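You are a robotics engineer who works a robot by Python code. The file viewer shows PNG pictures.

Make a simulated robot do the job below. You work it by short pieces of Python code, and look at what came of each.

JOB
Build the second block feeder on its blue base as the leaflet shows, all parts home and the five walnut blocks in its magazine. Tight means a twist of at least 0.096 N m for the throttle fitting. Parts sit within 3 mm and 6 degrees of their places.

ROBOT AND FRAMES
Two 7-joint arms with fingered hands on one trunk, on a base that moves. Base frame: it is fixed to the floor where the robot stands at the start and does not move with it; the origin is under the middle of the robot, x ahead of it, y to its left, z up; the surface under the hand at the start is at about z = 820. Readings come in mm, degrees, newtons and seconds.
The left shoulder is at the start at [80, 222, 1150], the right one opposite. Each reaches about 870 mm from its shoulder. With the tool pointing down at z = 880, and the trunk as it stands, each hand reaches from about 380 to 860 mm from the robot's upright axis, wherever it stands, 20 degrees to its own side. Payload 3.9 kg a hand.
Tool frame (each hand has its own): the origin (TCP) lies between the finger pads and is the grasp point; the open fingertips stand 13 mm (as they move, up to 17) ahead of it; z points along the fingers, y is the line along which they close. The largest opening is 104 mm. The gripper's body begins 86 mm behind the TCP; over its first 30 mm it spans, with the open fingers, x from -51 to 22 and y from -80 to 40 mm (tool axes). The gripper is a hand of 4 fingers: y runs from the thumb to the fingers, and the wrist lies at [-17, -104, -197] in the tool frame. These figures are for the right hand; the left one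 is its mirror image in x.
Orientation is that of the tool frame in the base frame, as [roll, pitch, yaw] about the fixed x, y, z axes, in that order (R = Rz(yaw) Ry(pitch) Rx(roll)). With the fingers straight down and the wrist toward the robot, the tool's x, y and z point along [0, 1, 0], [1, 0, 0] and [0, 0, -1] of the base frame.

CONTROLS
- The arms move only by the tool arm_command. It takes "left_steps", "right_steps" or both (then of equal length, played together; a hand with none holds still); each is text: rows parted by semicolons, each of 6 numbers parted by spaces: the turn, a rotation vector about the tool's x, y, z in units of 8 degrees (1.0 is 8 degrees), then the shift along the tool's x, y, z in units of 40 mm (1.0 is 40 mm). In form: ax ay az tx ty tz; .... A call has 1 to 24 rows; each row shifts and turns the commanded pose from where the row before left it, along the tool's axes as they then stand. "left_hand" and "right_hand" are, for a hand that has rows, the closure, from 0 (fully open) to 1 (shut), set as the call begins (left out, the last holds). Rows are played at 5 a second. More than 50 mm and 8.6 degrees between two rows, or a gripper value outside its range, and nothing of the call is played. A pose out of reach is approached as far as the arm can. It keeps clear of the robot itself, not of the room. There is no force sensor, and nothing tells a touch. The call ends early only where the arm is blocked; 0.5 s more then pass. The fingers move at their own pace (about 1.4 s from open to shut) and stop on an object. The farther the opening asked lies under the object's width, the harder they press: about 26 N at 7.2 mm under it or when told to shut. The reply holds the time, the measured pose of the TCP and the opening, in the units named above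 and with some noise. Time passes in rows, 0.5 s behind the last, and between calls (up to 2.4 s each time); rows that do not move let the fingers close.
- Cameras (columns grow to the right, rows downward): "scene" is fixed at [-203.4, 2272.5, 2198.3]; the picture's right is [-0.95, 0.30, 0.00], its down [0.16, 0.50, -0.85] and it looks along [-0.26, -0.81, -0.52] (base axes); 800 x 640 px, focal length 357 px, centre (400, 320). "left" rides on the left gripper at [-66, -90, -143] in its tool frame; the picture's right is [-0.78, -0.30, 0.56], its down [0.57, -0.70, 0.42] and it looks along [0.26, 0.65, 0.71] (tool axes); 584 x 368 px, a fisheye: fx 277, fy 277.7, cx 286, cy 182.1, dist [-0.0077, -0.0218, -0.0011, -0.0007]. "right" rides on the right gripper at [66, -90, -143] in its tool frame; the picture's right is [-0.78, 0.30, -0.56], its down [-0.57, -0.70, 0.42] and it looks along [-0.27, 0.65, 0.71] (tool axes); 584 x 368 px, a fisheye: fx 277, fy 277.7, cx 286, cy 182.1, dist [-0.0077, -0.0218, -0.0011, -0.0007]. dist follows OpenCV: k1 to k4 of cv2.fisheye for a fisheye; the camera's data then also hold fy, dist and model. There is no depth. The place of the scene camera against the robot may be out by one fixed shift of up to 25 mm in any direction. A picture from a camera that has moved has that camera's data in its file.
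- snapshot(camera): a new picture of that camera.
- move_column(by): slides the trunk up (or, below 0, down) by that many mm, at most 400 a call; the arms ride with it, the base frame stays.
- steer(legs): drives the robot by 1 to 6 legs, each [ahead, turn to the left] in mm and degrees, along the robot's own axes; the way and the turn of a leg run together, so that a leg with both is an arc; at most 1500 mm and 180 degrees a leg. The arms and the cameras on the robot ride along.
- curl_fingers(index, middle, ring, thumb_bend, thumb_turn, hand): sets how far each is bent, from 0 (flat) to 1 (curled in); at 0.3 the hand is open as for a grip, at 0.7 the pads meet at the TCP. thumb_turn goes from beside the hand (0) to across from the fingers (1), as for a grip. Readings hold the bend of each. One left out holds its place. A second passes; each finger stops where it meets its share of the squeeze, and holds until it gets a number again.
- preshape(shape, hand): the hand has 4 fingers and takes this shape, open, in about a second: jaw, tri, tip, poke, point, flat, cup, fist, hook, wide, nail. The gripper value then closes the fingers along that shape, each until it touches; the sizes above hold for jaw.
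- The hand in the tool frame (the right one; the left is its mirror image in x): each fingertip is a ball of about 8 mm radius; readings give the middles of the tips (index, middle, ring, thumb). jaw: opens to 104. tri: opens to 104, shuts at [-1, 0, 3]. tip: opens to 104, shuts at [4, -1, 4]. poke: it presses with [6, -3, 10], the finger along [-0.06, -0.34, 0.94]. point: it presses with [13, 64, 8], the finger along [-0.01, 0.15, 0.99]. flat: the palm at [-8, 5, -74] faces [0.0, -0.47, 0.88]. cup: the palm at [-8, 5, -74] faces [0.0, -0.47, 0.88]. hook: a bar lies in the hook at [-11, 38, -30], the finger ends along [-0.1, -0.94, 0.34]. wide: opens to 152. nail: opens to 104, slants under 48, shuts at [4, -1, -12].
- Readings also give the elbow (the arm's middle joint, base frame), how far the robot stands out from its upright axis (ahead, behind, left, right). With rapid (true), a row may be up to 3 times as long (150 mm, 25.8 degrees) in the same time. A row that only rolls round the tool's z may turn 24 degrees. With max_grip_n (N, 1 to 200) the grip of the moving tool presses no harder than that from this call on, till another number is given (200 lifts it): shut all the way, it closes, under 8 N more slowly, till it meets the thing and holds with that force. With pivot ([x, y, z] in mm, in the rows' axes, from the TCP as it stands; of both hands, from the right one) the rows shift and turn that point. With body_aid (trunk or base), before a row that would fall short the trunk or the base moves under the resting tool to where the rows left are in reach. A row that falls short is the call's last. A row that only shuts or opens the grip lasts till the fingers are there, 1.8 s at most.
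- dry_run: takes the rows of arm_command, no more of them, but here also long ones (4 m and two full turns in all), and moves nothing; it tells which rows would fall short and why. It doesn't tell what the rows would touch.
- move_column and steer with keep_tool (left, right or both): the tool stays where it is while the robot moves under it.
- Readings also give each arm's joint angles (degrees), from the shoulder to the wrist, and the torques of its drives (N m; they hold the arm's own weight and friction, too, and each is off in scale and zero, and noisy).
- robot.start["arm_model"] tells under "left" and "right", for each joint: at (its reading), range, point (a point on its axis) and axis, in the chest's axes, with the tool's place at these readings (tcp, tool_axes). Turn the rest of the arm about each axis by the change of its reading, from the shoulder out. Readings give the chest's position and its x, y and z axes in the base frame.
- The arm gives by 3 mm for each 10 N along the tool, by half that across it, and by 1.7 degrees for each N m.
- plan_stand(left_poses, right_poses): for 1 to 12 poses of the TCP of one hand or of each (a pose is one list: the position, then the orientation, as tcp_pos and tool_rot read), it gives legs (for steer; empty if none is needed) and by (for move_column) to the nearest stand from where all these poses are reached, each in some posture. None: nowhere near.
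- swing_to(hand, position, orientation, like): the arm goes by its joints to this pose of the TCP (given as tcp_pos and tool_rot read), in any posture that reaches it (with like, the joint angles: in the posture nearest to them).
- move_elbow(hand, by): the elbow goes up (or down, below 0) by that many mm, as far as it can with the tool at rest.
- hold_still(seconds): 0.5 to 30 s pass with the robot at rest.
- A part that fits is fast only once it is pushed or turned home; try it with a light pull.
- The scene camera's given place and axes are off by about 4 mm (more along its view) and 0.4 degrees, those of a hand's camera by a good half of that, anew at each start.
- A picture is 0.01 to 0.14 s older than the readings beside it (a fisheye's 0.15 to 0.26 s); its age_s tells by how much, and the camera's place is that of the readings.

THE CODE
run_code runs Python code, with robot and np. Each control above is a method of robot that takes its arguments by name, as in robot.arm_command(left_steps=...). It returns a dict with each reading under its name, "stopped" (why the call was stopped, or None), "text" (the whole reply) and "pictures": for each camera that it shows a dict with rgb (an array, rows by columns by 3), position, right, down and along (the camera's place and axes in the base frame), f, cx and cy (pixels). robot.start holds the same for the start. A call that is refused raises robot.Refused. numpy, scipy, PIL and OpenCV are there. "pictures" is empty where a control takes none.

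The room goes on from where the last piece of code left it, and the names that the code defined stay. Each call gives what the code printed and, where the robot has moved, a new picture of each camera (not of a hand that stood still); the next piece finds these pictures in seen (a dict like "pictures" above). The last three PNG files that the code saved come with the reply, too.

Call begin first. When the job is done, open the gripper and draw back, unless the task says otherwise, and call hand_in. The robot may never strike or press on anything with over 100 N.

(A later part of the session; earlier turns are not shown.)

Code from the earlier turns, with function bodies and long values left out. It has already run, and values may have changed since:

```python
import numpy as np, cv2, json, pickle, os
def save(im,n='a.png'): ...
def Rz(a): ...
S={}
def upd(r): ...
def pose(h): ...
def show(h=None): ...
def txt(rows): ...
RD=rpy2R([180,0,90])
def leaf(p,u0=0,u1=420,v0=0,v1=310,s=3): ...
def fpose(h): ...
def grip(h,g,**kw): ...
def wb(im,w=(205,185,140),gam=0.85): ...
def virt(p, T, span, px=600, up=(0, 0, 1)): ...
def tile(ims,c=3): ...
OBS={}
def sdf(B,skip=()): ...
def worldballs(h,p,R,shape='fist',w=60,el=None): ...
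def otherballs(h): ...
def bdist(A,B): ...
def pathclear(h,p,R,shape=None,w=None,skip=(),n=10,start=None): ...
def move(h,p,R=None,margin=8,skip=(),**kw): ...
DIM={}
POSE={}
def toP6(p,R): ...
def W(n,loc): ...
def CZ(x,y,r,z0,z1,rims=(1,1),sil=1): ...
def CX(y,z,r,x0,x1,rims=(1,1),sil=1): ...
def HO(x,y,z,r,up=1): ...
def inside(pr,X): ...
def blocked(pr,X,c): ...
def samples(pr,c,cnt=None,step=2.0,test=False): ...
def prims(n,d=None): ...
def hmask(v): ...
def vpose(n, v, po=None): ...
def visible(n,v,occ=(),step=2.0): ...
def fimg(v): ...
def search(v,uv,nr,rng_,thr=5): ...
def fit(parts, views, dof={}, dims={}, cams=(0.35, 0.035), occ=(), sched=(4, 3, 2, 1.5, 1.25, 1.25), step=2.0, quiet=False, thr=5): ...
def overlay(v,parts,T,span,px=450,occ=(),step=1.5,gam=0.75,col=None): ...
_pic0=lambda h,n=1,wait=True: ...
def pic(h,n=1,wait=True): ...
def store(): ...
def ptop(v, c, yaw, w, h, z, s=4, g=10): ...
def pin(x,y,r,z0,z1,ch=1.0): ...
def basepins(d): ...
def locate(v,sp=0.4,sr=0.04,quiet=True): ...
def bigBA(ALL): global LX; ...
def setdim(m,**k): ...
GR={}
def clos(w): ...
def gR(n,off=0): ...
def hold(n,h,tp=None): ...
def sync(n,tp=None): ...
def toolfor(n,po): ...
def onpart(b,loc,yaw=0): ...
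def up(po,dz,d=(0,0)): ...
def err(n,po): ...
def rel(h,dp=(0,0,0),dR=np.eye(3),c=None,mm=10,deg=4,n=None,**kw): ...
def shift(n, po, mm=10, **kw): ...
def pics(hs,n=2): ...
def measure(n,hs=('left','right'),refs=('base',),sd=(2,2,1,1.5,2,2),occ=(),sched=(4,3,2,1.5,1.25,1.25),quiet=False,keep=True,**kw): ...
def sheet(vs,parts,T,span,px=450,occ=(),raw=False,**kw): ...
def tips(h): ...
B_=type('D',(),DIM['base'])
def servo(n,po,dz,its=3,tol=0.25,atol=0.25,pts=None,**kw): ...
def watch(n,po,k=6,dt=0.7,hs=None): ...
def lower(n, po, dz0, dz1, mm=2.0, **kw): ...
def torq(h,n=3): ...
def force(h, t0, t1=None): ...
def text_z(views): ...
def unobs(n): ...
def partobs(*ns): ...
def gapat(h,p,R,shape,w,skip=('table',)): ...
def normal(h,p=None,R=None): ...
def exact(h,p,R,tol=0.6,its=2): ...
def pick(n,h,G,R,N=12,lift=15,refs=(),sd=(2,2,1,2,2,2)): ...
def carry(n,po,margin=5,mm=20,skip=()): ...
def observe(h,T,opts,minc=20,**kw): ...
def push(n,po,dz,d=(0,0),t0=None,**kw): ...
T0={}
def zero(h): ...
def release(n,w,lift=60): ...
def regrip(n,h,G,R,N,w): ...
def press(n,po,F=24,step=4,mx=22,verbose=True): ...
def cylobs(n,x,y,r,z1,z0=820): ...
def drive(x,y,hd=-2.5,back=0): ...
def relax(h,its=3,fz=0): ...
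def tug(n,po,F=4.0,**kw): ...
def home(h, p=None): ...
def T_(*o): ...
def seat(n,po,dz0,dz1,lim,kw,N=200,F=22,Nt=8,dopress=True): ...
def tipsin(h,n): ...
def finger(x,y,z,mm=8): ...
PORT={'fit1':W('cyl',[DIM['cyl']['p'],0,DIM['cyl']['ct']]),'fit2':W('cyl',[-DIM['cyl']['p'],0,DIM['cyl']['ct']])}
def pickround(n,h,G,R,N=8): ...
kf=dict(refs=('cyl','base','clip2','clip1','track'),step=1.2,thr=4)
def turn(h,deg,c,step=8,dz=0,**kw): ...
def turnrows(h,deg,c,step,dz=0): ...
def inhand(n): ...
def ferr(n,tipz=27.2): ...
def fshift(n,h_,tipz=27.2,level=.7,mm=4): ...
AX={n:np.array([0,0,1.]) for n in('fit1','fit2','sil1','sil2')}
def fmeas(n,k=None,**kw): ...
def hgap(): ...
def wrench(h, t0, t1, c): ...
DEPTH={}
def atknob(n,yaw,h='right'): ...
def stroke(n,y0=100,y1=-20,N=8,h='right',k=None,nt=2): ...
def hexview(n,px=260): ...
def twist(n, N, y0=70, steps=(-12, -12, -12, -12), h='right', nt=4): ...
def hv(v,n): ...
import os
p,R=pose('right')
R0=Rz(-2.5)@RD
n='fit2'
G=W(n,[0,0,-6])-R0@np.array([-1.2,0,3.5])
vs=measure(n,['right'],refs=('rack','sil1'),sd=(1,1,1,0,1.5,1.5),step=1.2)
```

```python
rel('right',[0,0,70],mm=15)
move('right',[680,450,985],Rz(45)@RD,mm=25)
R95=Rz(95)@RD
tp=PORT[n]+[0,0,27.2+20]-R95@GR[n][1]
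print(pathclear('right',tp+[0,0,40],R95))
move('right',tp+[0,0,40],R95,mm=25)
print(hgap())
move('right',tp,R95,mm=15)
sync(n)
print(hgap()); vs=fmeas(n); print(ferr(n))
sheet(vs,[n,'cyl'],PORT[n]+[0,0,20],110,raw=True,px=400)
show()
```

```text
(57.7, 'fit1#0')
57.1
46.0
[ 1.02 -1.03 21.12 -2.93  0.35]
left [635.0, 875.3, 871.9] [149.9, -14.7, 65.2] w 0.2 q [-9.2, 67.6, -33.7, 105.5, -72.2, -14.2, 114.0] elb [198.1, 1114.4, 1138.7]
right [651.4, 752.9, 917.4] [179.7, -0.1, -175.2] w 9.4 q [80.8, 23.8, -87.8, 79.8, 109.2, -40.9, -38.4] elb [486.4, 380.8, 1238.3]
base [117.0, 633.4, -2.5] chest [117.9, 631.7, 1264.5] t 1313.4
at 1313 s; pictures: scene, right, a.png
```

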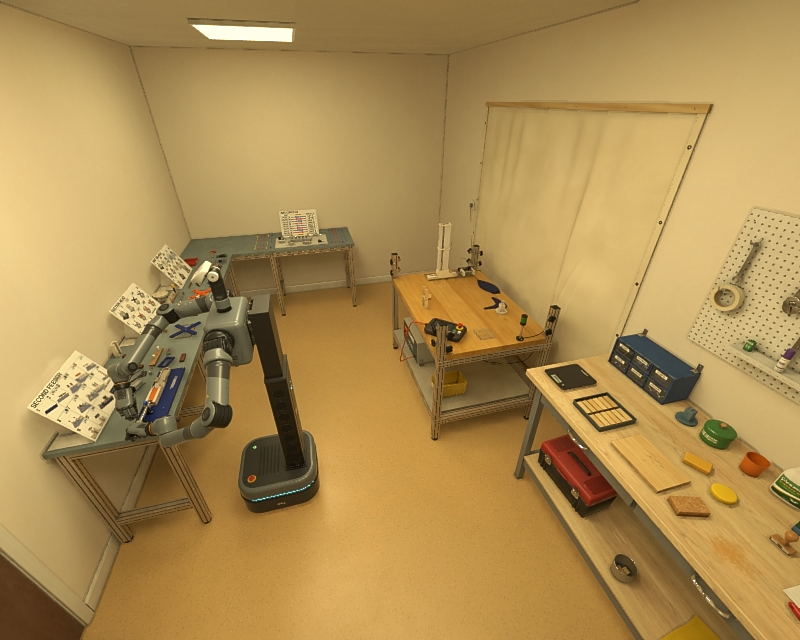

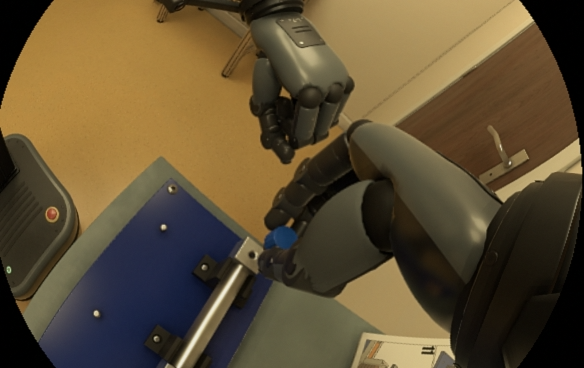

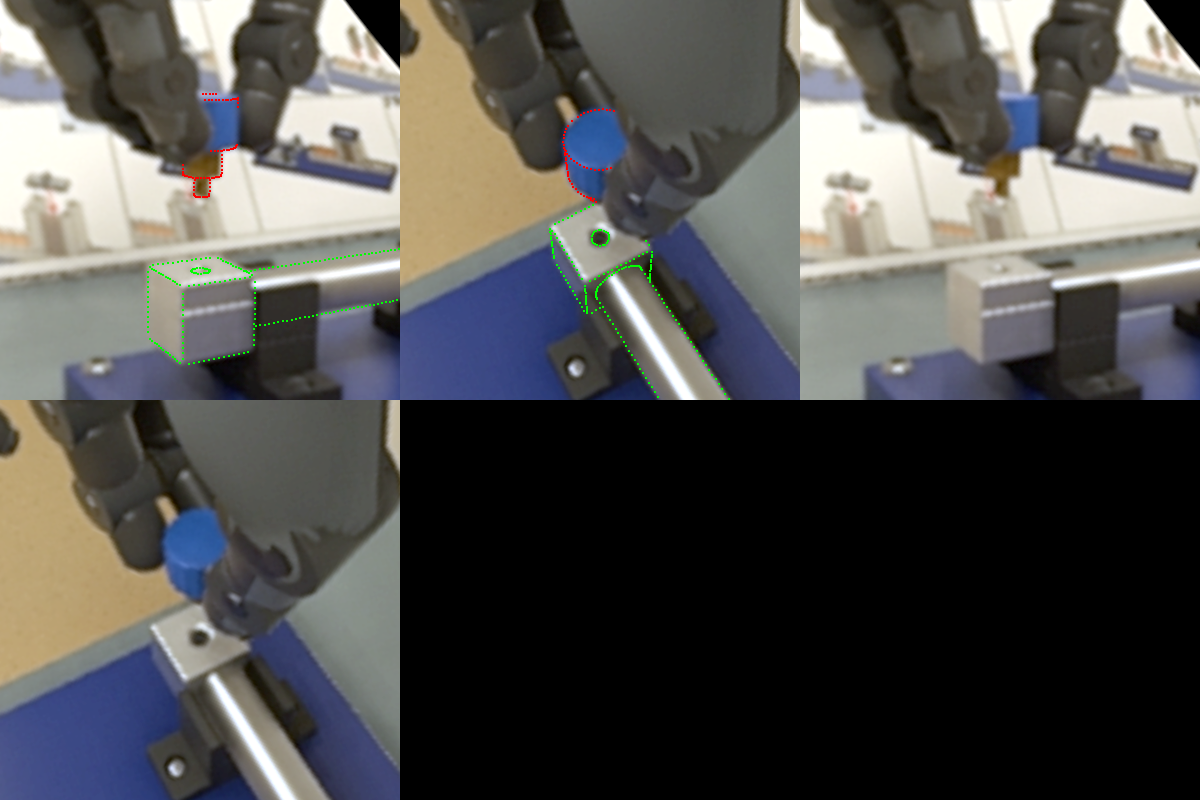

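```python
for hh in (8,4,2,2):
    fshift(n,hh); vs=fmeas(n); e=ferr(n); print(hh,e,'in hand',GR[n][1],S['right_grip_width'])
    if hh==2 and np.abs(e[:2]).max()<.35: break
zero('right')
sheet(vs,[n,'cyl'],PORT[n]+[0,0,10],70,raw=True,px=350)
```

```text
8 [-0.13  0.37  7.84 -1.07 -0.49] in hand [-0.64 -1.09 -3.76] 9.4
4 [-0.15 -0.14  3.23 -0.76  0.41] in hand [-0.56 -1.1  -3.88] 9.4
2 [-0.4   0.2   2.19  0.33  0.11] in hand [-0.62 -0.99 -3.76] 9.4
2 [ 0.51  0.21  2.47 -0.1  -0.02] in hand [-0.6  -0.98 -3.75] 9.4
at 1319 s; pictures: scene, right, a.png
```

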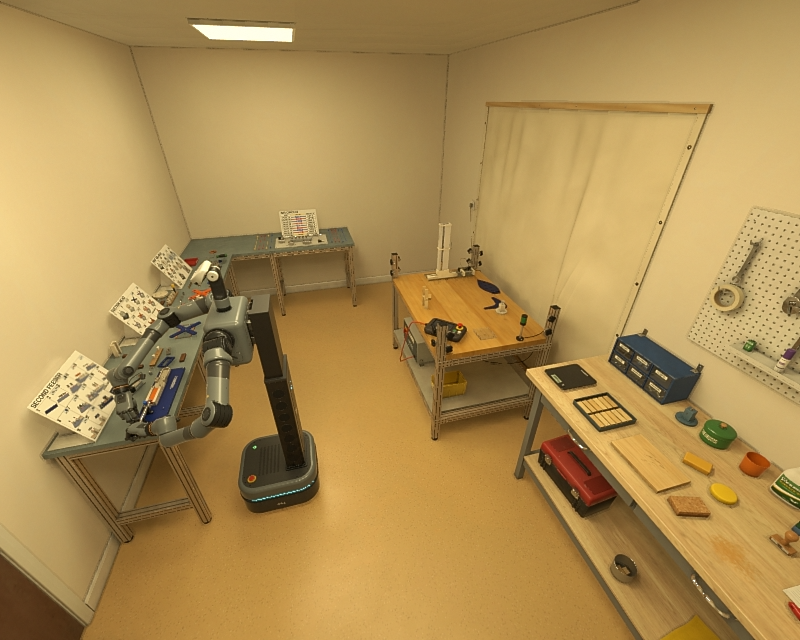

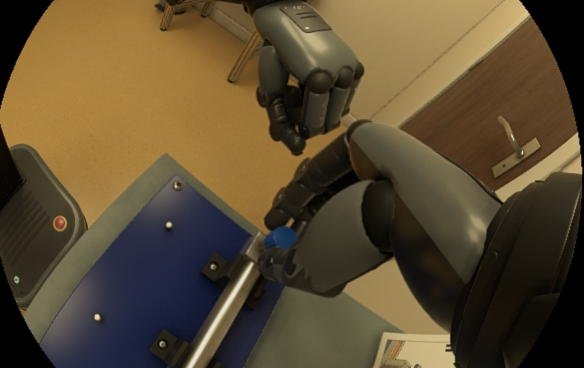

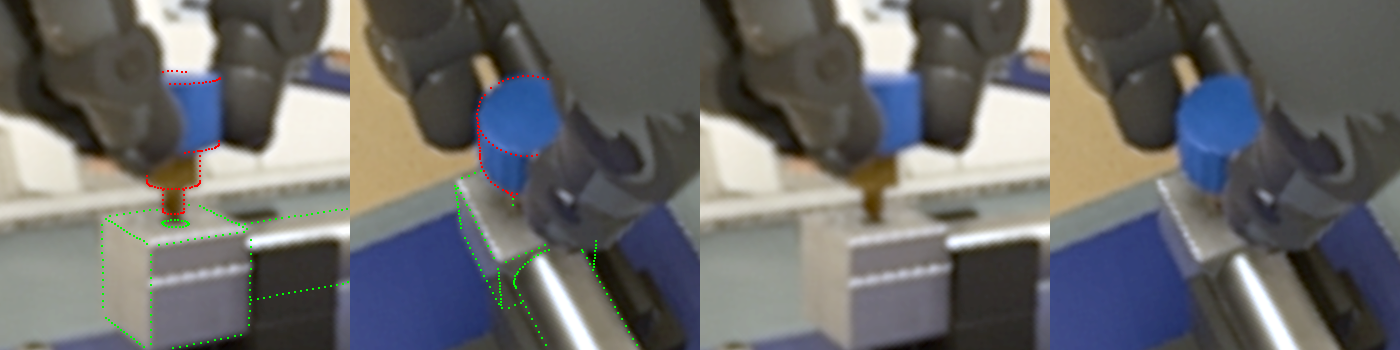

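```python
rel('right',[-.35,-.15,-1.2],mm=1.5); vs=fmeas(n); e=ferr(n); print(e,force('right',T0['right']))
assert np.abs(e[:2]).max()<.6
for i in range(4):
    d=-e[:2]*.5 if i==0 else np.zeros(2)
    rel('right',[d[0],d[1],-1.2],mm=1.2); vs=fmeas(n); e=ferr(n); F=force('right',T0['right']); print(e,F,GR[n][1])
    if e[2]<-1.3 or F[2]>2.5: break
sheet(vs,[n,'cyl'],PORT[n]+[0,0,10],70,raw=True,px=350)
```

```text
[ 0.53 -0.76  1.29 -0.36  0.15] [ 0.26 -0.36 -0.53]
Traceback (most recent call last):
  File "code124", line 2, in <module>
    assert np.abs(e[:2]).max()<.6
           ^^^^^^^^^^^^^^^^^^^^^^
AssertionError
at 1320 s; pictures: scene
```

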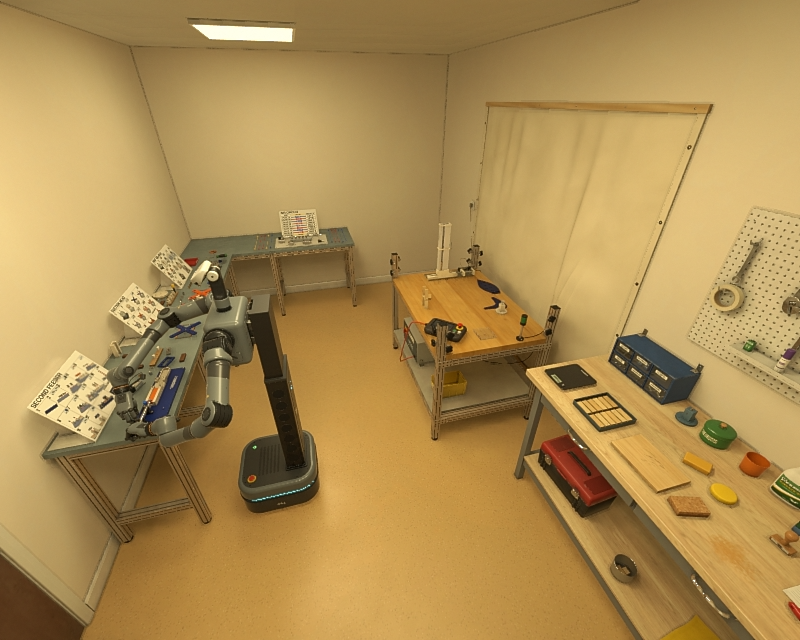

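```python
for k in range(5):
    es=[]
    for j in range(2): vs=fmeas(n); es.append(ferr(n))
    e=np.mean(es,0); print(es)
    if np.linalg.norm(e[:2])<.4: break
    rel('right',np.r_[-e[:2]*.7,0],mm=1.5)
if np.linalg.norm(e[:2])<.4:
  for i in range(4):
    rel('right',[0,0,-1.3],mm=1.3); vs=fmeas(n); e=ferr(n); F=force('right',T0['right']); print(e,F,GR[n][1])
    if e[2]<-1.3 or F[2]>2.5: break
sheet(vs,[n,'cyl'],PORT[n]+[0,0,10],70,raw=True,px=350)
```

```text
[array([ 0.33, -0.76,  1.32, -0.02,  0.29]), array([ 0.39, -0.8 ,  1.29, -0.21,  0.36])]
[array([ 0.51, -0.85,  1.31, -0.37,  0.54]), array([ 0.46, -0.8 ,  1.32, -0.25,  0.36])]
[array([-0.12,  0.6 ,  0.97,  0.3 ,  0.26]), array([-0.2 ,  0.69,  0.96,  0.43, -0.01])]
[array([-0.04, -0.08,  1.74, -0.12, -0.01]), array([-0.26,  0.01,  1.53,  0.15, -0.07])]
[ 0.04 -0.01  0.4  -0.23  0.24] [ 0.27 -0.03 -0.47] [-0.52 -1.11 -3.93]
[-0.07  0.08 -1.67  0.05 -0.03] [-0.39 -0.53 -1.14] [-0.5  -1.05 -3.45]
at 1327 s; pictures: scene, a.png
```

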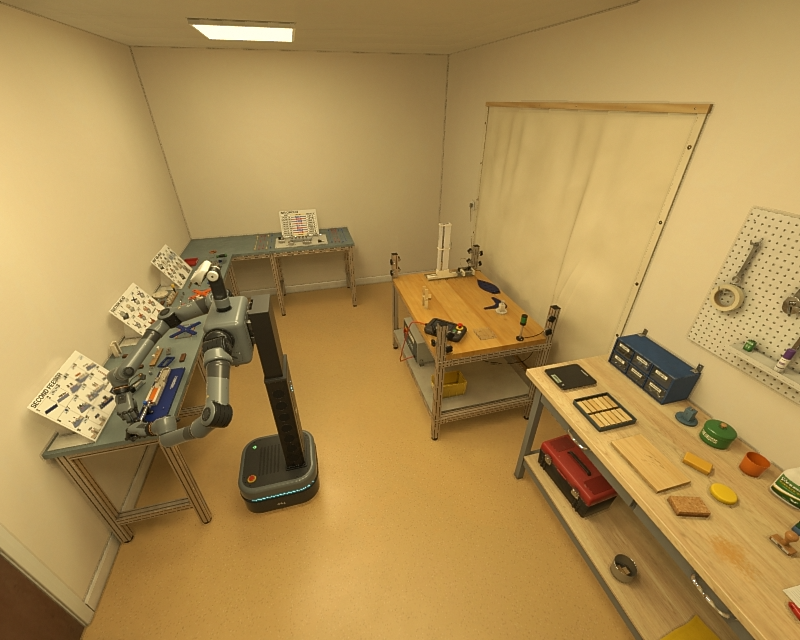

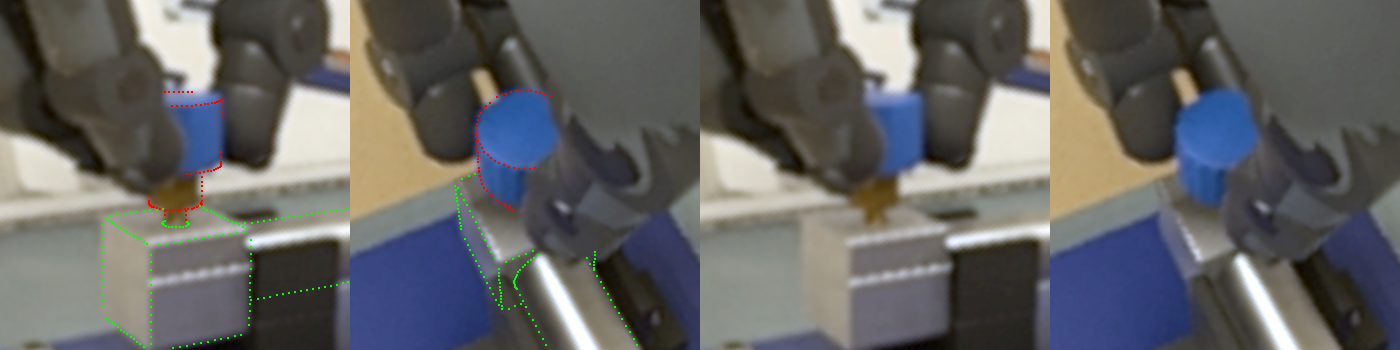

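```python
for i in range(4):
    rel('right',[0,0,-1.0],mm=1.0); vs=fmeas(n); e=ferr(n); F=force('right',T0['right']); print(e,F,GR[n][1])
    if F[2]>2.0: break
c=PORT[n]+[0,0,20]
print(robot.dry_run(right_steps=txt(turnrows('right',-115,c,8)))['text'][:200])
pp,RR=fpose('right')
for a in(-30,-60,-90,-115):
    B=worldballs('right',c+Rz(a)@(pp-c),Rz(a)@RR,'tri',18); print(a,bdist(B,otherballs('right')),sdf(B))
sheet(vs,[n,'cyl'],PORT[n]+[0,0,10],70,raw=True,px=350)
```

```text
[ 0.05  0.17 -1.71 -0.28 -0.29] [-0.04 -0.5   1.32] [-0.42 -1.14 -3.82]
[ 0.16  0.31 -1.73 -0.67 -0.53] [-0.26 -0.94  2.85] [-0.39 -1.16 -3.98]
every row is in reach
right fingertips at the last pose, as now bent (base frame): [[667.0, 756.0, 890.0], [659.0, 739.0, 889.0], [636.0, 723.0, 956.0], [638.0, 759.0, 891.0]]
-30 47.42629228448895 (np.float64(9.531912675413285), 'cyl#0')
-60 63.472254390702076 (np.float64(10.125026907964699), 'cyl#0')
-90 62.57406800139019 (np.float64(10.399287407446725), 'cyl#0')
-115 39.982355308579116 (np.float64(9.428811895340125), 'cyl#0')
at 1329 s; pictures: scene, a.png
```

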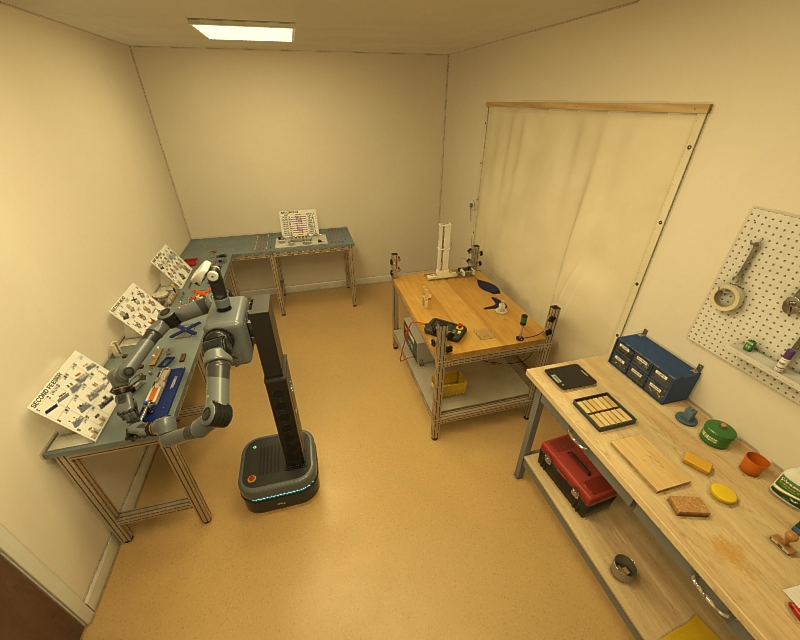

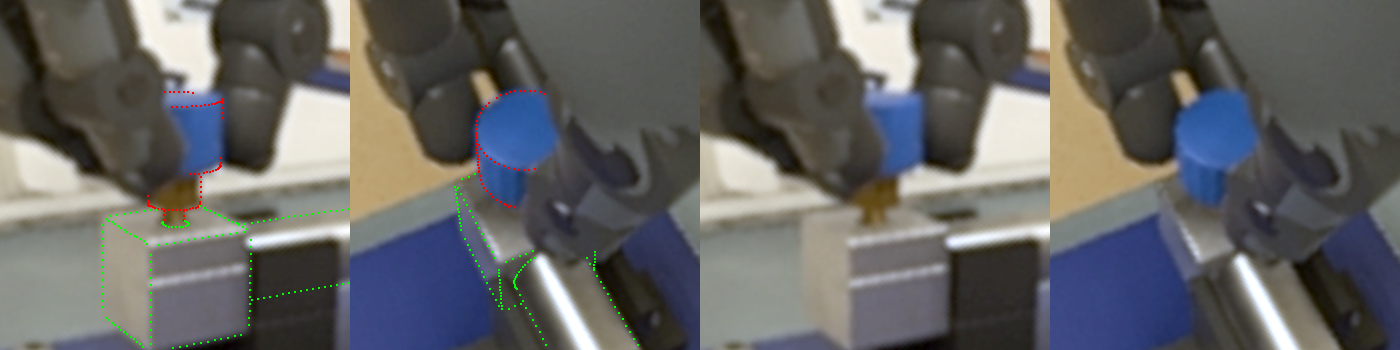

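```python
turn('right',-115,c,step=8,dz=-.25)
vs=fmeas(n); print(ferr(n),GR[n][1]); t1=torq('right',2); z0=fpose('right')[0][2]
for i in range(3):
    rel('right',[0,0,1.5],mm=1.5); vs=fmeas(n); print(ferr(n),'hand up %.1f'%(fpose('right')[0][2]-z0),force('right',t1),GR[n][1])
rel('right',[0,0,-2.5],mm=1.5)
sheet(vs,[n,'cyl'],PORT[n]+[0,0,10],70,raw=True,px=350)
```

```text
[ 0.9  -0.72 -2.51 -0.61  1.21] [-0.45 -0.52 -3.64]
[ 0.89 -0.47 -2.25 -0.41  0.71] hand up 0.3 [-2.4   0.17 -1.93] [-0.38 -0.72 -3.85]
[ 1.59 -0.68 -2.18 -0.59  0.34] hand up 1.7 [-1.95 -0.21 -6.81] [-0.68 -0.01 -3.17]
[ 1.57 -0.87 -2.22 -0.61  0.58] hand up 1.4 [-1.41  1.27 -9.97] [-0.51  0.   -2.74]
at 1338 s; pictures: scene, right, a.png
```

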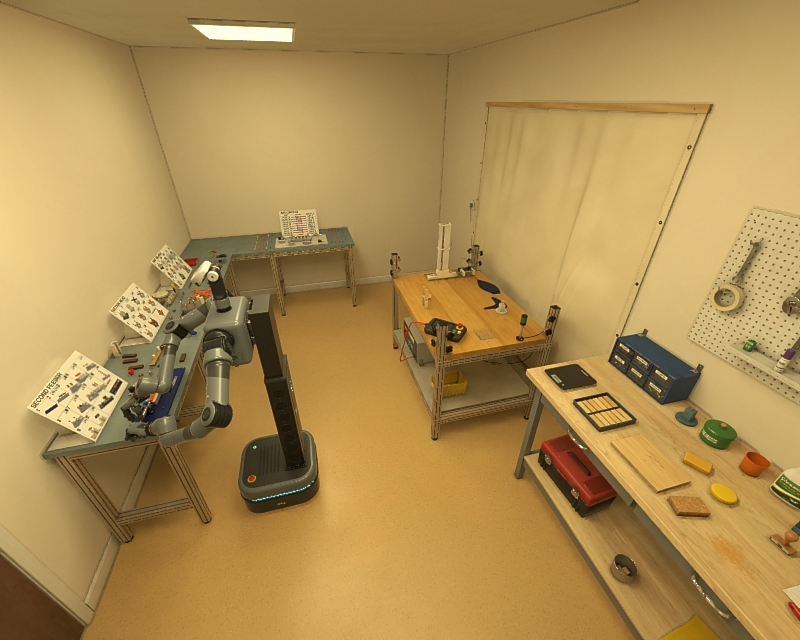

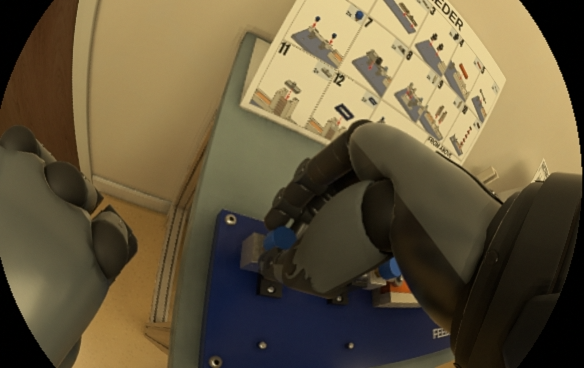

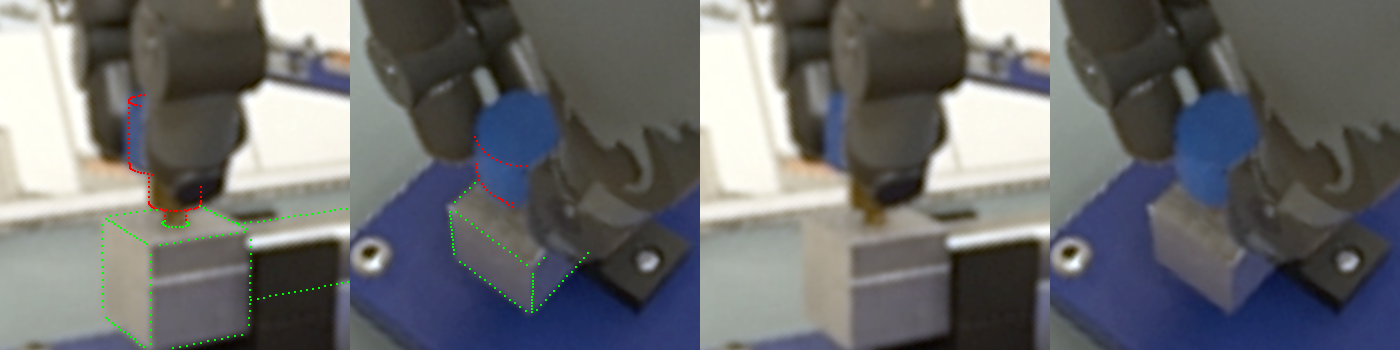

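```python
grip('right',clos(31)); del GR[n]; DEPTH[n]=-2.1
for i in range(6): vs=stroke(n)
sheet(vs,[n,'cyl'],PORT[n]+[0,0,10],70,raw=True,px=350)
print(ferr(n),hgap())
```

```text
depth -2.30 w 10.4 F [ 1.4 -0.2 -1.9] M [-0.04  0.01 -0.02] tips [  8.5  14.2 -11.7  13.    0.1 -13.6]
depth -2.52 w 11.5 F [ 0.6  3.3 -0.4] M [ 0.   -0.04  0.07] tips [  8.1  12.1 -10.9  11.2   0.6 -16.3]
depth -2.86 w 12.6 F [3.5 3.8 0.3] M [ 0.02 -0.02  0.04] tips [  8.   13.7 -11.2  11.9   0.3 -14. ]
depth -3.16 w 9.3 F [ 1.7  5.5 -1.3] M [ 0.04 -0.08  0.06] tips [  7.8  12.  -11.2  12.8   0.4 -15.1]
depth -3.34 w 11.1 F [ 0.2  1.5 -2. ] M [-0.08 -0.04 -0.03] tips [  7.4  14.5 -11.2  12.8   1.1 -14.2]
depth -3.73 w 8.6 F [-1.4 -0.1 -1.6] M [-0.09 -0.03 -0.04] tips [  8.   14.5 -11.5  12.6  -0.2 -14.7]
[-0.09  0.24 -3.73  0.18  0.04] 48.9
at 1431 s; pictures: scene, right, a.png
```

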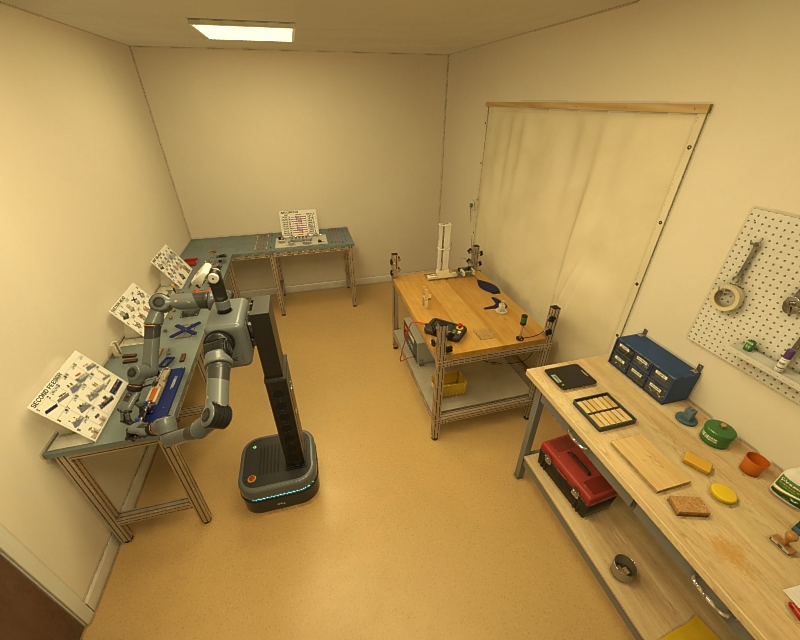

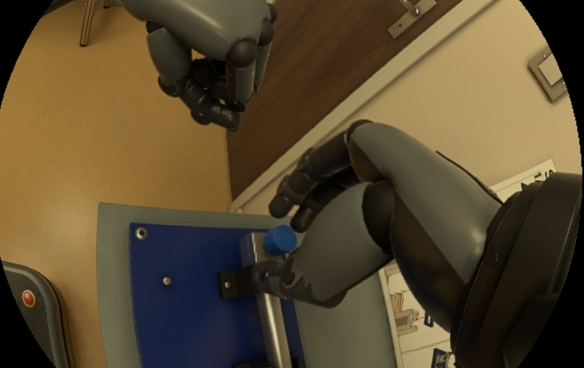

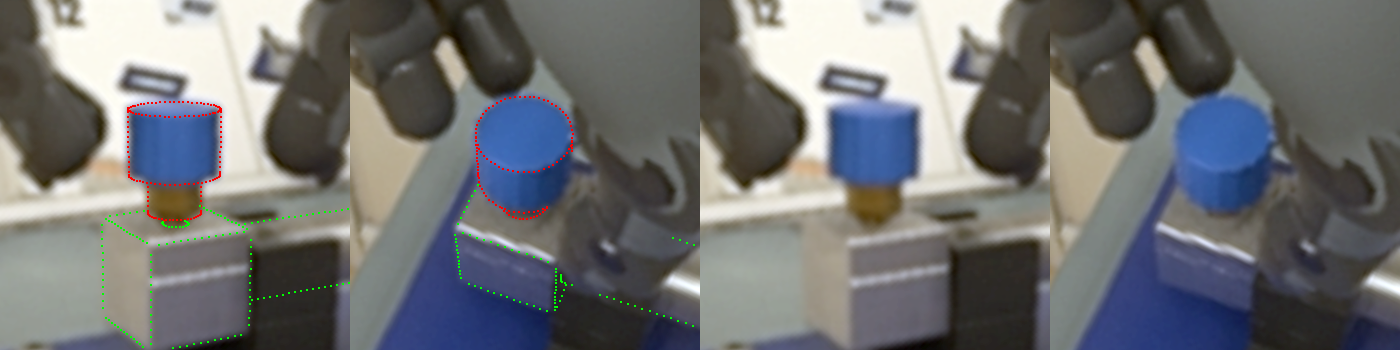

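```python
hv2=[]
for i in range(5):
    vs=stroke(n); hv2.append(vs)
save(tile([wb(virt(v[k],PORT[n]+[0,0,10],36,260)['rgb'],gam=.7) for k in(0,1) for v in hv2],5))
```

```text
depth -3.89 w 10.7 F [3.6 3.1 0.6] M [-0.04 -0.12 -0.02] tips [  7.9  12.3 -11.   13.1   0.3 -14.2]
depth -4.10 w 11.8 F [-0.6  0.   0.3] M [-0.08  0.02 -0.05] tips [  7.9  12.1 -10.7  11.8  -0.7 -14.7]
depth -4.57 w 11.6 F [-0.4 -0.2  0.9] M [-0.02 -0.01 -0.01] tips [  8.1  13.7 -11.3  10.7  -0.5 -16.7]
depth -4.81 w 10.0 F [ 3.3  2.8 -1.4] M [ 0.03 -0.    0.09] tips [  8.1  14.4 -11.3  14.4   0.  -13.3]
depth -5.09 w 11.6 F [-0.2  0.6 -0.4] M [-0.05 -0.03 -0.02] tips [  8.1  12.9 -11.9  11.8  -0.2 -15.3]
at 1505 s; pictures: scene, a.png
```

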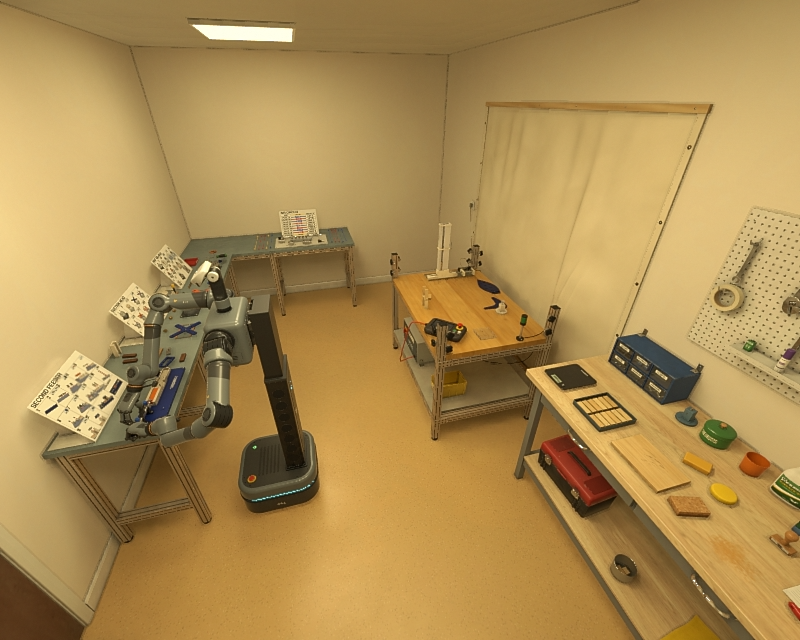

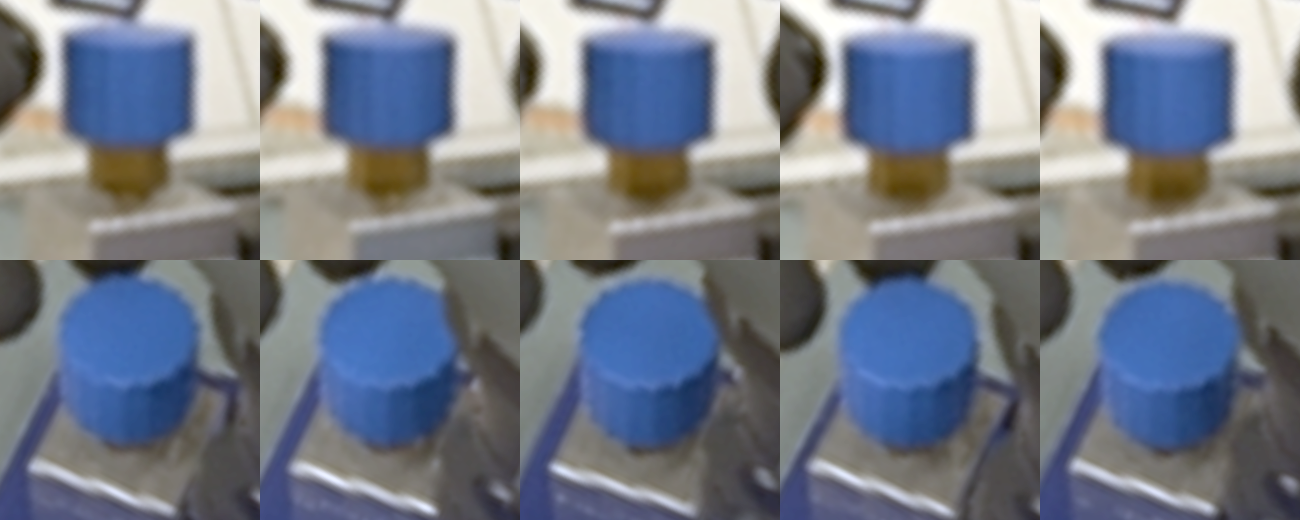

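```python
hv2=[]
for i in range(4):
    vs=stroke(n,nt=4); hv2.append(vs)
save(tile([wb(virt(v[k],PORT[n]+[0,0,10],36,260)['rgb'],gam=.7) for k in(0,1) for v in hv2],4))
```

```text
depth -4.97 w 11.2 F [ 2.1  9.3 -0.9] M [-0.06 -0.12  0.17] tips [  8.3   8.9 -11.2  16.   -0.1 -13.2]
depth -5.15 w 15.1 F [0.  2.7 0.5] M [-0.05 -0.03  0.04] tips [  7.2  12.1 -11.   13.8   0.4 -13.8]
depth -5.06 w 11.5 F [ 1.6  6.4 -0.7] M [-0.06 -0.1   0.16] tips [  7.6   8.8 -11.4  12.7  -0.9 -15.6]
depth -5.10 w 13.0 F [0.6 3.6 0.7] M [ 0.02 -0.02  0.15] tips [  8.4  12.  -11.1  10.8   0.4 -16. ]
at 1572 s; pictures: scene, a.png
```

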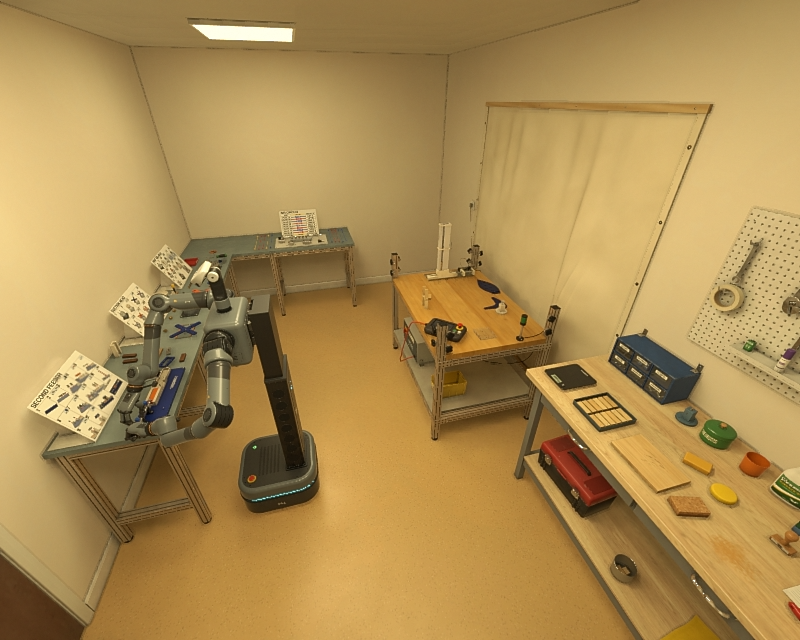

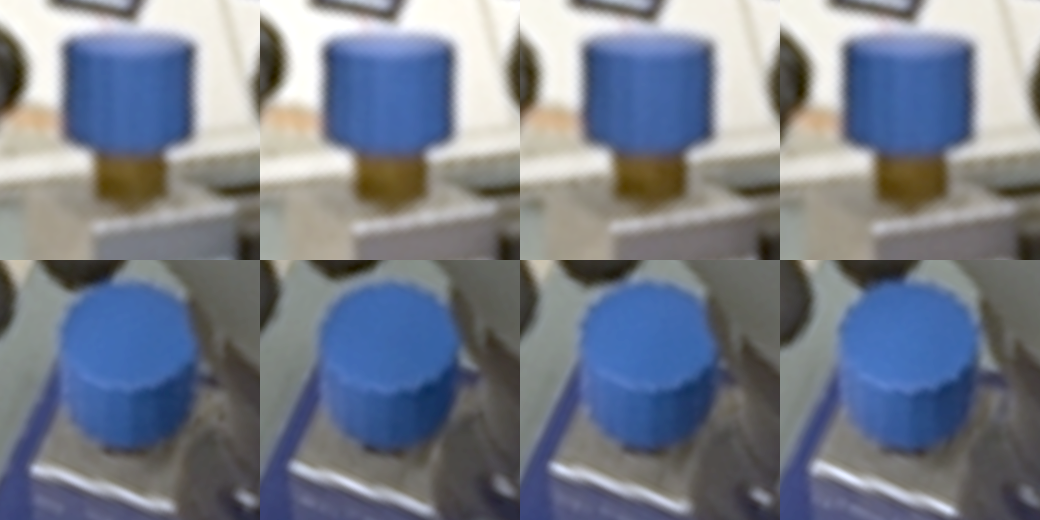

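```python
def kn(n): 
    vs=pics(['left','right'],4); return [wb(virt(v,PORT[n]+[0,0,10],36,300)['rgb'],gam=.7) for v in vs]
a=kn(n)
twist(n,16)
b=kn(n)
twist(n,13)
c_=kn(n)
save(tile([a[0],b[0],c_[0],a[1],b[1],c_[1]],3))
```

```text
F [-0.9 -0.7  0.6] M [0.   0.01 0.11] d7 0.075 [  7.7  11.5 -10.5  13.    1.3 -14. ]
  F [-1.6  3.2 -0.5] M [-0.02 -0.04  0.16] d7 0.022 [  7.6   9.  -10.5  13.    0.  -14.4]
  F [-3.2  4.  -2.8] M [-0.   -0.01  0.13] d7 -0.050 [  7.8   8.4 -10.5  13.    0.7 -15.1]
  F [-3.4  4.3  0. ] M [-0.03 -0.05  0.13] d7 -0.053 [  8.3   9.1 -11.3  14.   -0.2 -14.2]
  F [-1.3  2.4 -0.1] M [-0.04 -0.01  0.09] d7 -0.010 [  7.9  11.  -11.2  11.7  -0.6 -14.3]
  F [-1.2  3.7 -0.4] M [0.02 0.05 0.18] d7 -0.030 [  8.1  10.1 -11.6  13.3   0.5 -14. ]
  F [-2.7  5.3  0.3] M [ 0.04 -0.09  0.14] d7 -0.108 [  8.5   9.  -11.6  13.6   0.8 -13.8]
  F [-2.   5.9 -0.2] M [0.01 0.02 0.19] d7 -0.080 [  7.6   9.5 -11.4  13.8  -2.1 -14. ]
at 1644 s; pictures: scene, a.png
```

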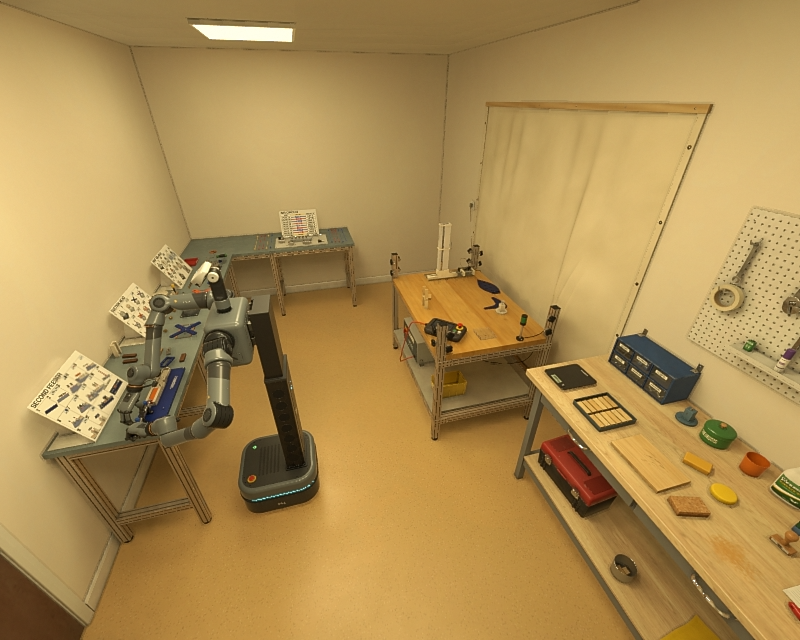

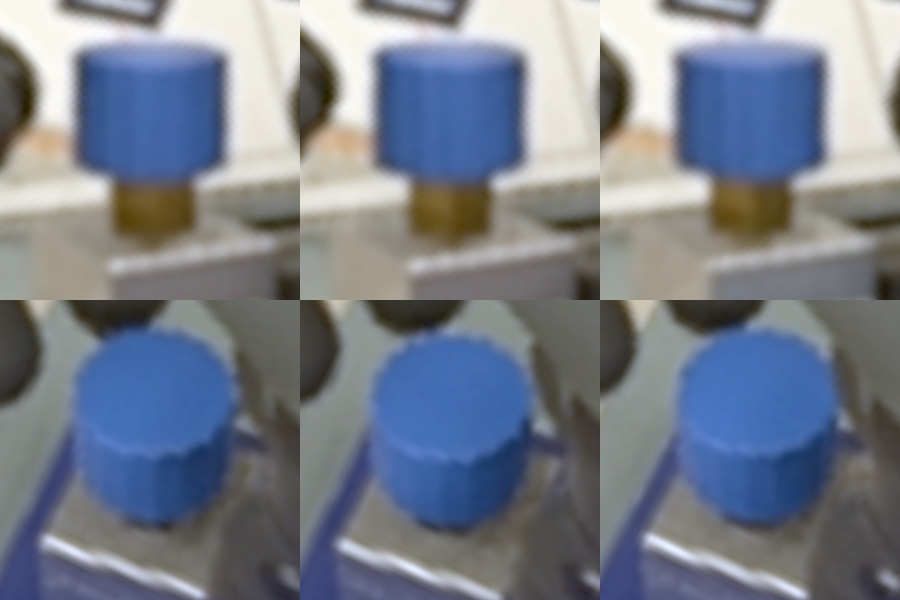

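```python
rel('right',[0,0,30],mm=8); rel('right',[0,0,70],mm=20); partobs('fit2')
move('right',[620,420,1020],Rz(20)@RD)
VV=[]
Tm=(PORT['fit1']+PORT['fit2'])/2+[0,0,5]
for T,o in [(PORT['fit2']+[0,0,5],[(170,175,12),(190,170,15)]),(Tm,[(190,180,12),(200,170,15)]),(PORT['fit1']+[0,0,5],[(180,175,12),(190,165,15)])]:
    if observe('left',T,o): VV+=pics(['left'],4)
upd(robot.preshape(shape='fist',hand='right'))
if observe('right',Tm,[(200,215,30),(220,220,35),(240,230,40)]): VV+=pics(['right'],4)
P0={k:POSE[k].copy() for k in('cyl','fit1','fit2')}
fit(['fit1','fit2','cyl','base','clip1','clip2','track','slide'],VV,dof={'fit1':(.5,.5,1,0,.7,.7),'fit2':(.5,.5,1,0,.7,.7),'cyl':(.5,.5,.5,.3,1,.3)},step=1.2,thr=4,sched=(3,2,1.5,1.25,1.25))
print(P0['cyl'],ferr('fit1'),ferr('fit2'))
save(tile([wb(virt(v,PORT[k]+[0,0,8],45,330)['rgb'],gam=.7) for k in('fit1','fit2') for v in VV],len(VV)))
```

```text
observer at 170 175 12 [-10.2, 46.6, -38.0, 105.2, -71.5, -43.7, 103.7]
observer at 190 180 12 [-1.2, 45.1, -47.4, 105.1, -90.7, -40.9, 107.7]
observer at 180 175 12 [-1.6, 34.8, -48.4, 103.6, -91.4, -48.3, 92.1]
observer at 200 215 30 [50.1, 51.6, -94.7, 100.5, -50.5, -45.3, 137.8]
fit1 [646.34 636.98 896.39   0.    -0.46  -0.76] sd [0.12 0.06 0.05 0.   0.28 0.3 ] n 657 inl 0.77
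fit2 [652.12 752.77 896.31   0.    -0.04   0.33] sd [0.15 0.07 0.06 0.   0.31 0.33] n 664 inl 0.65
cyl [649.46 695.01 863.59 -92.66   1.59   0.05] sd [0.09 0.04 0.04 0.07 0.18 0.03] n 1823 inl 0.71
base [617.02 541.62 835.33 -92.5    0.14  -0.01] sd [0. 0. 0. 0. 0. 0.] n 388 inl 0.67
clip1 [650.72 731.33 836.23  86.51  -0.53   0.01] sd [0. 0. 0. 0. 0. 0.] n 1005 inl 0.57
clip2 [647.61 658.38 836.15 -92.9    0.43   0.17] sd [0. 0. 0. 0. 0. 0.] n 1084 inl 0.55
track [643.64 582.86 836.68 -92.39  -0.06  -0.01] sd [0. 0. 0. 0. 0. 0.] n 1461 inl 0.61
slide [643.69 594.03 846.87 -92.45   0.08   0.25] sd [0. 0. 0. 0. 0. 0.] n 309 inl 0.66
[649.18 694.82 863.49 -92.63   0.93  -0.02] [ 0.35 -0.23 -4.87 -0.76  0.46] [ 0.31  0.08 -4.91  0.33  0.04]
at 1658 s; pictures: scene, right, left, a.png
```

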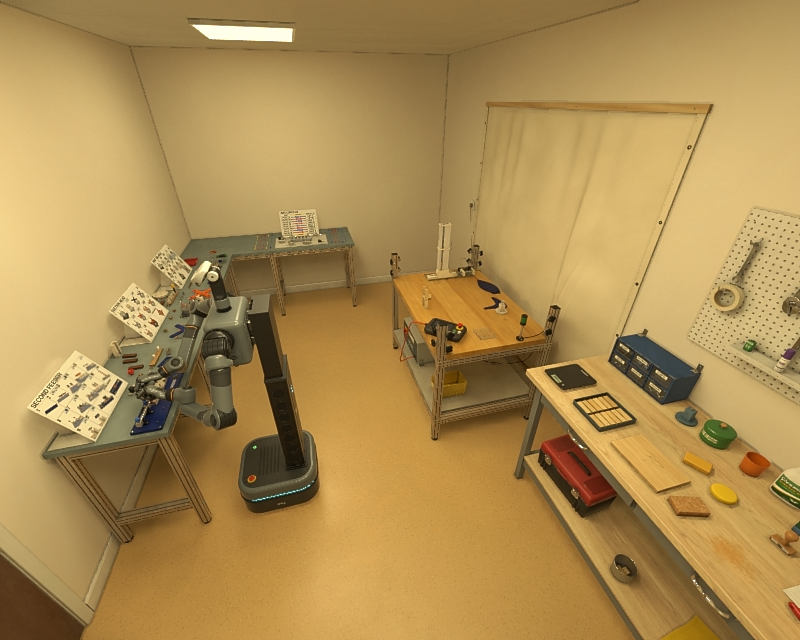

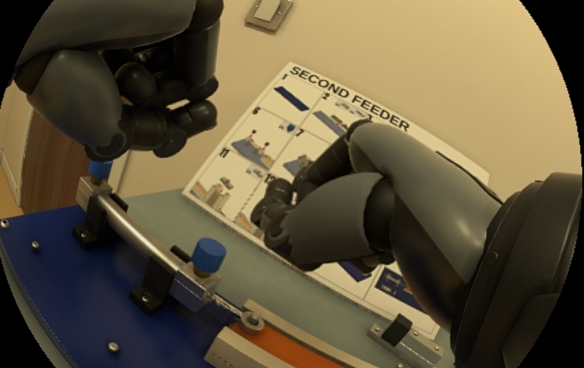

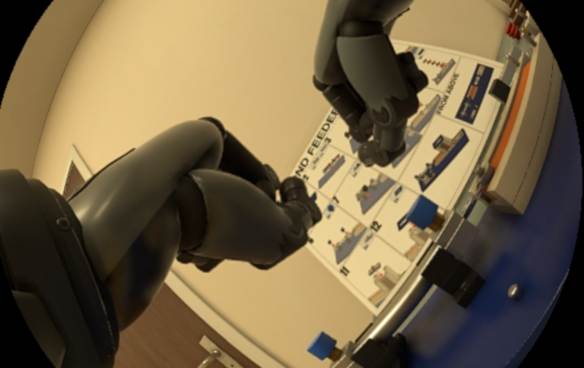

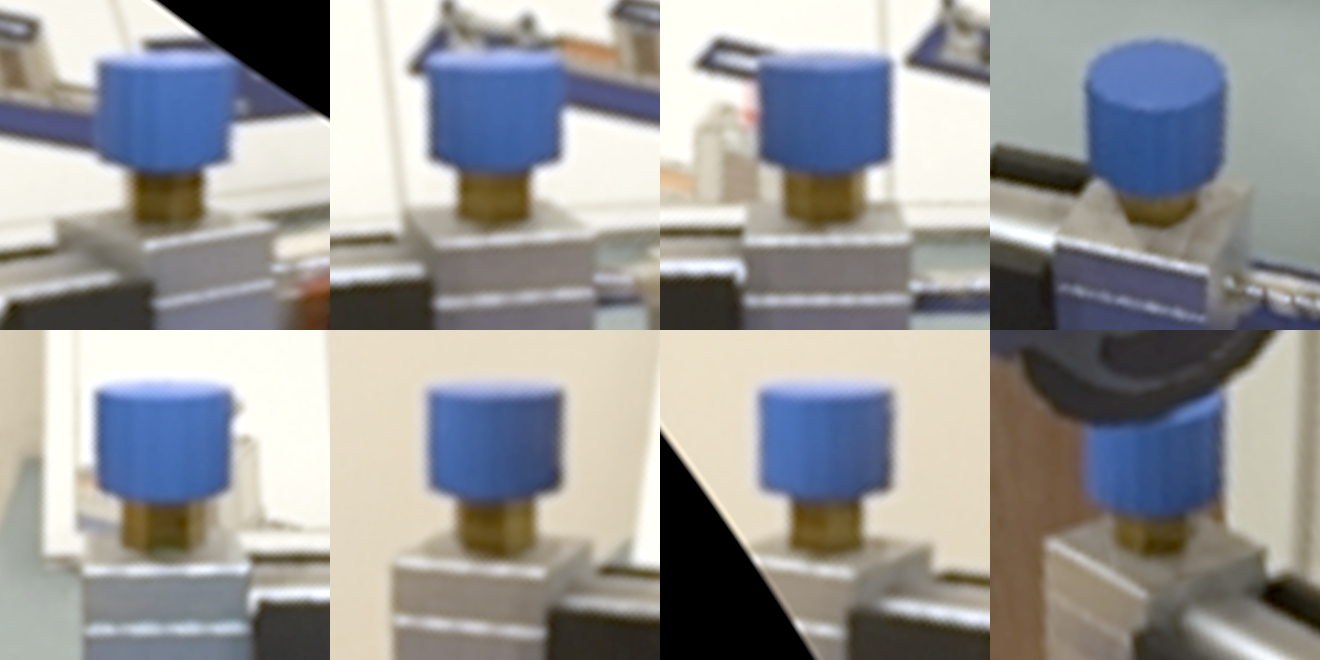

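```python
partobs('fit1','fit2','cyl'); store()
L=pickle.load(open('leaflet.pkl','rb')); print(type(L), L.keys() if isinstance(L,dict) else len(L))
print([f for f in os.listdir('.') if f.endswith('.png')])
print(B_)
```

```text
<class 'dict'> dict_keys([(340, 225), (255, 225), (150, 225), (60, 170), (150, 150), (240, 150), (330, 140)])
['a.png', 'c.png', 'b.png']
<class 'D'>
at 1658 s; pictures: none, as the robot has not moved
```

```python
print({k:round(float(v),2) for k,v in vars(B_).items() if not k.startswith('_')})
v=L[(150,150)]; print(type(v))
ims=[]
for k in [(150,150),(240,150),(330,140),(60,170)]:
    v=L[k]; v=v[0] if isinstance(v,list) else v
    ims.append(wb(leaf(v,0,420,0,305,1.7)))
save(tile(ims,2))
```

```text
{'L': 478.45, 'W': 135.1, 'H': 16.66, 'ya': 25.3, 'cw': 20.02, 'c1': -191.23, 'c2': -118.3, 't1': -42.18, 't2': 89.98, 'r1': 155.83, 'r2': 205.77, 'v1': -196.01, 'v2': -103.82, 'yv': -41.66, 'pr': 2.66, 'ph': 7.64}
<class 'dict'>
at 1658 s; pictures: a.png
```

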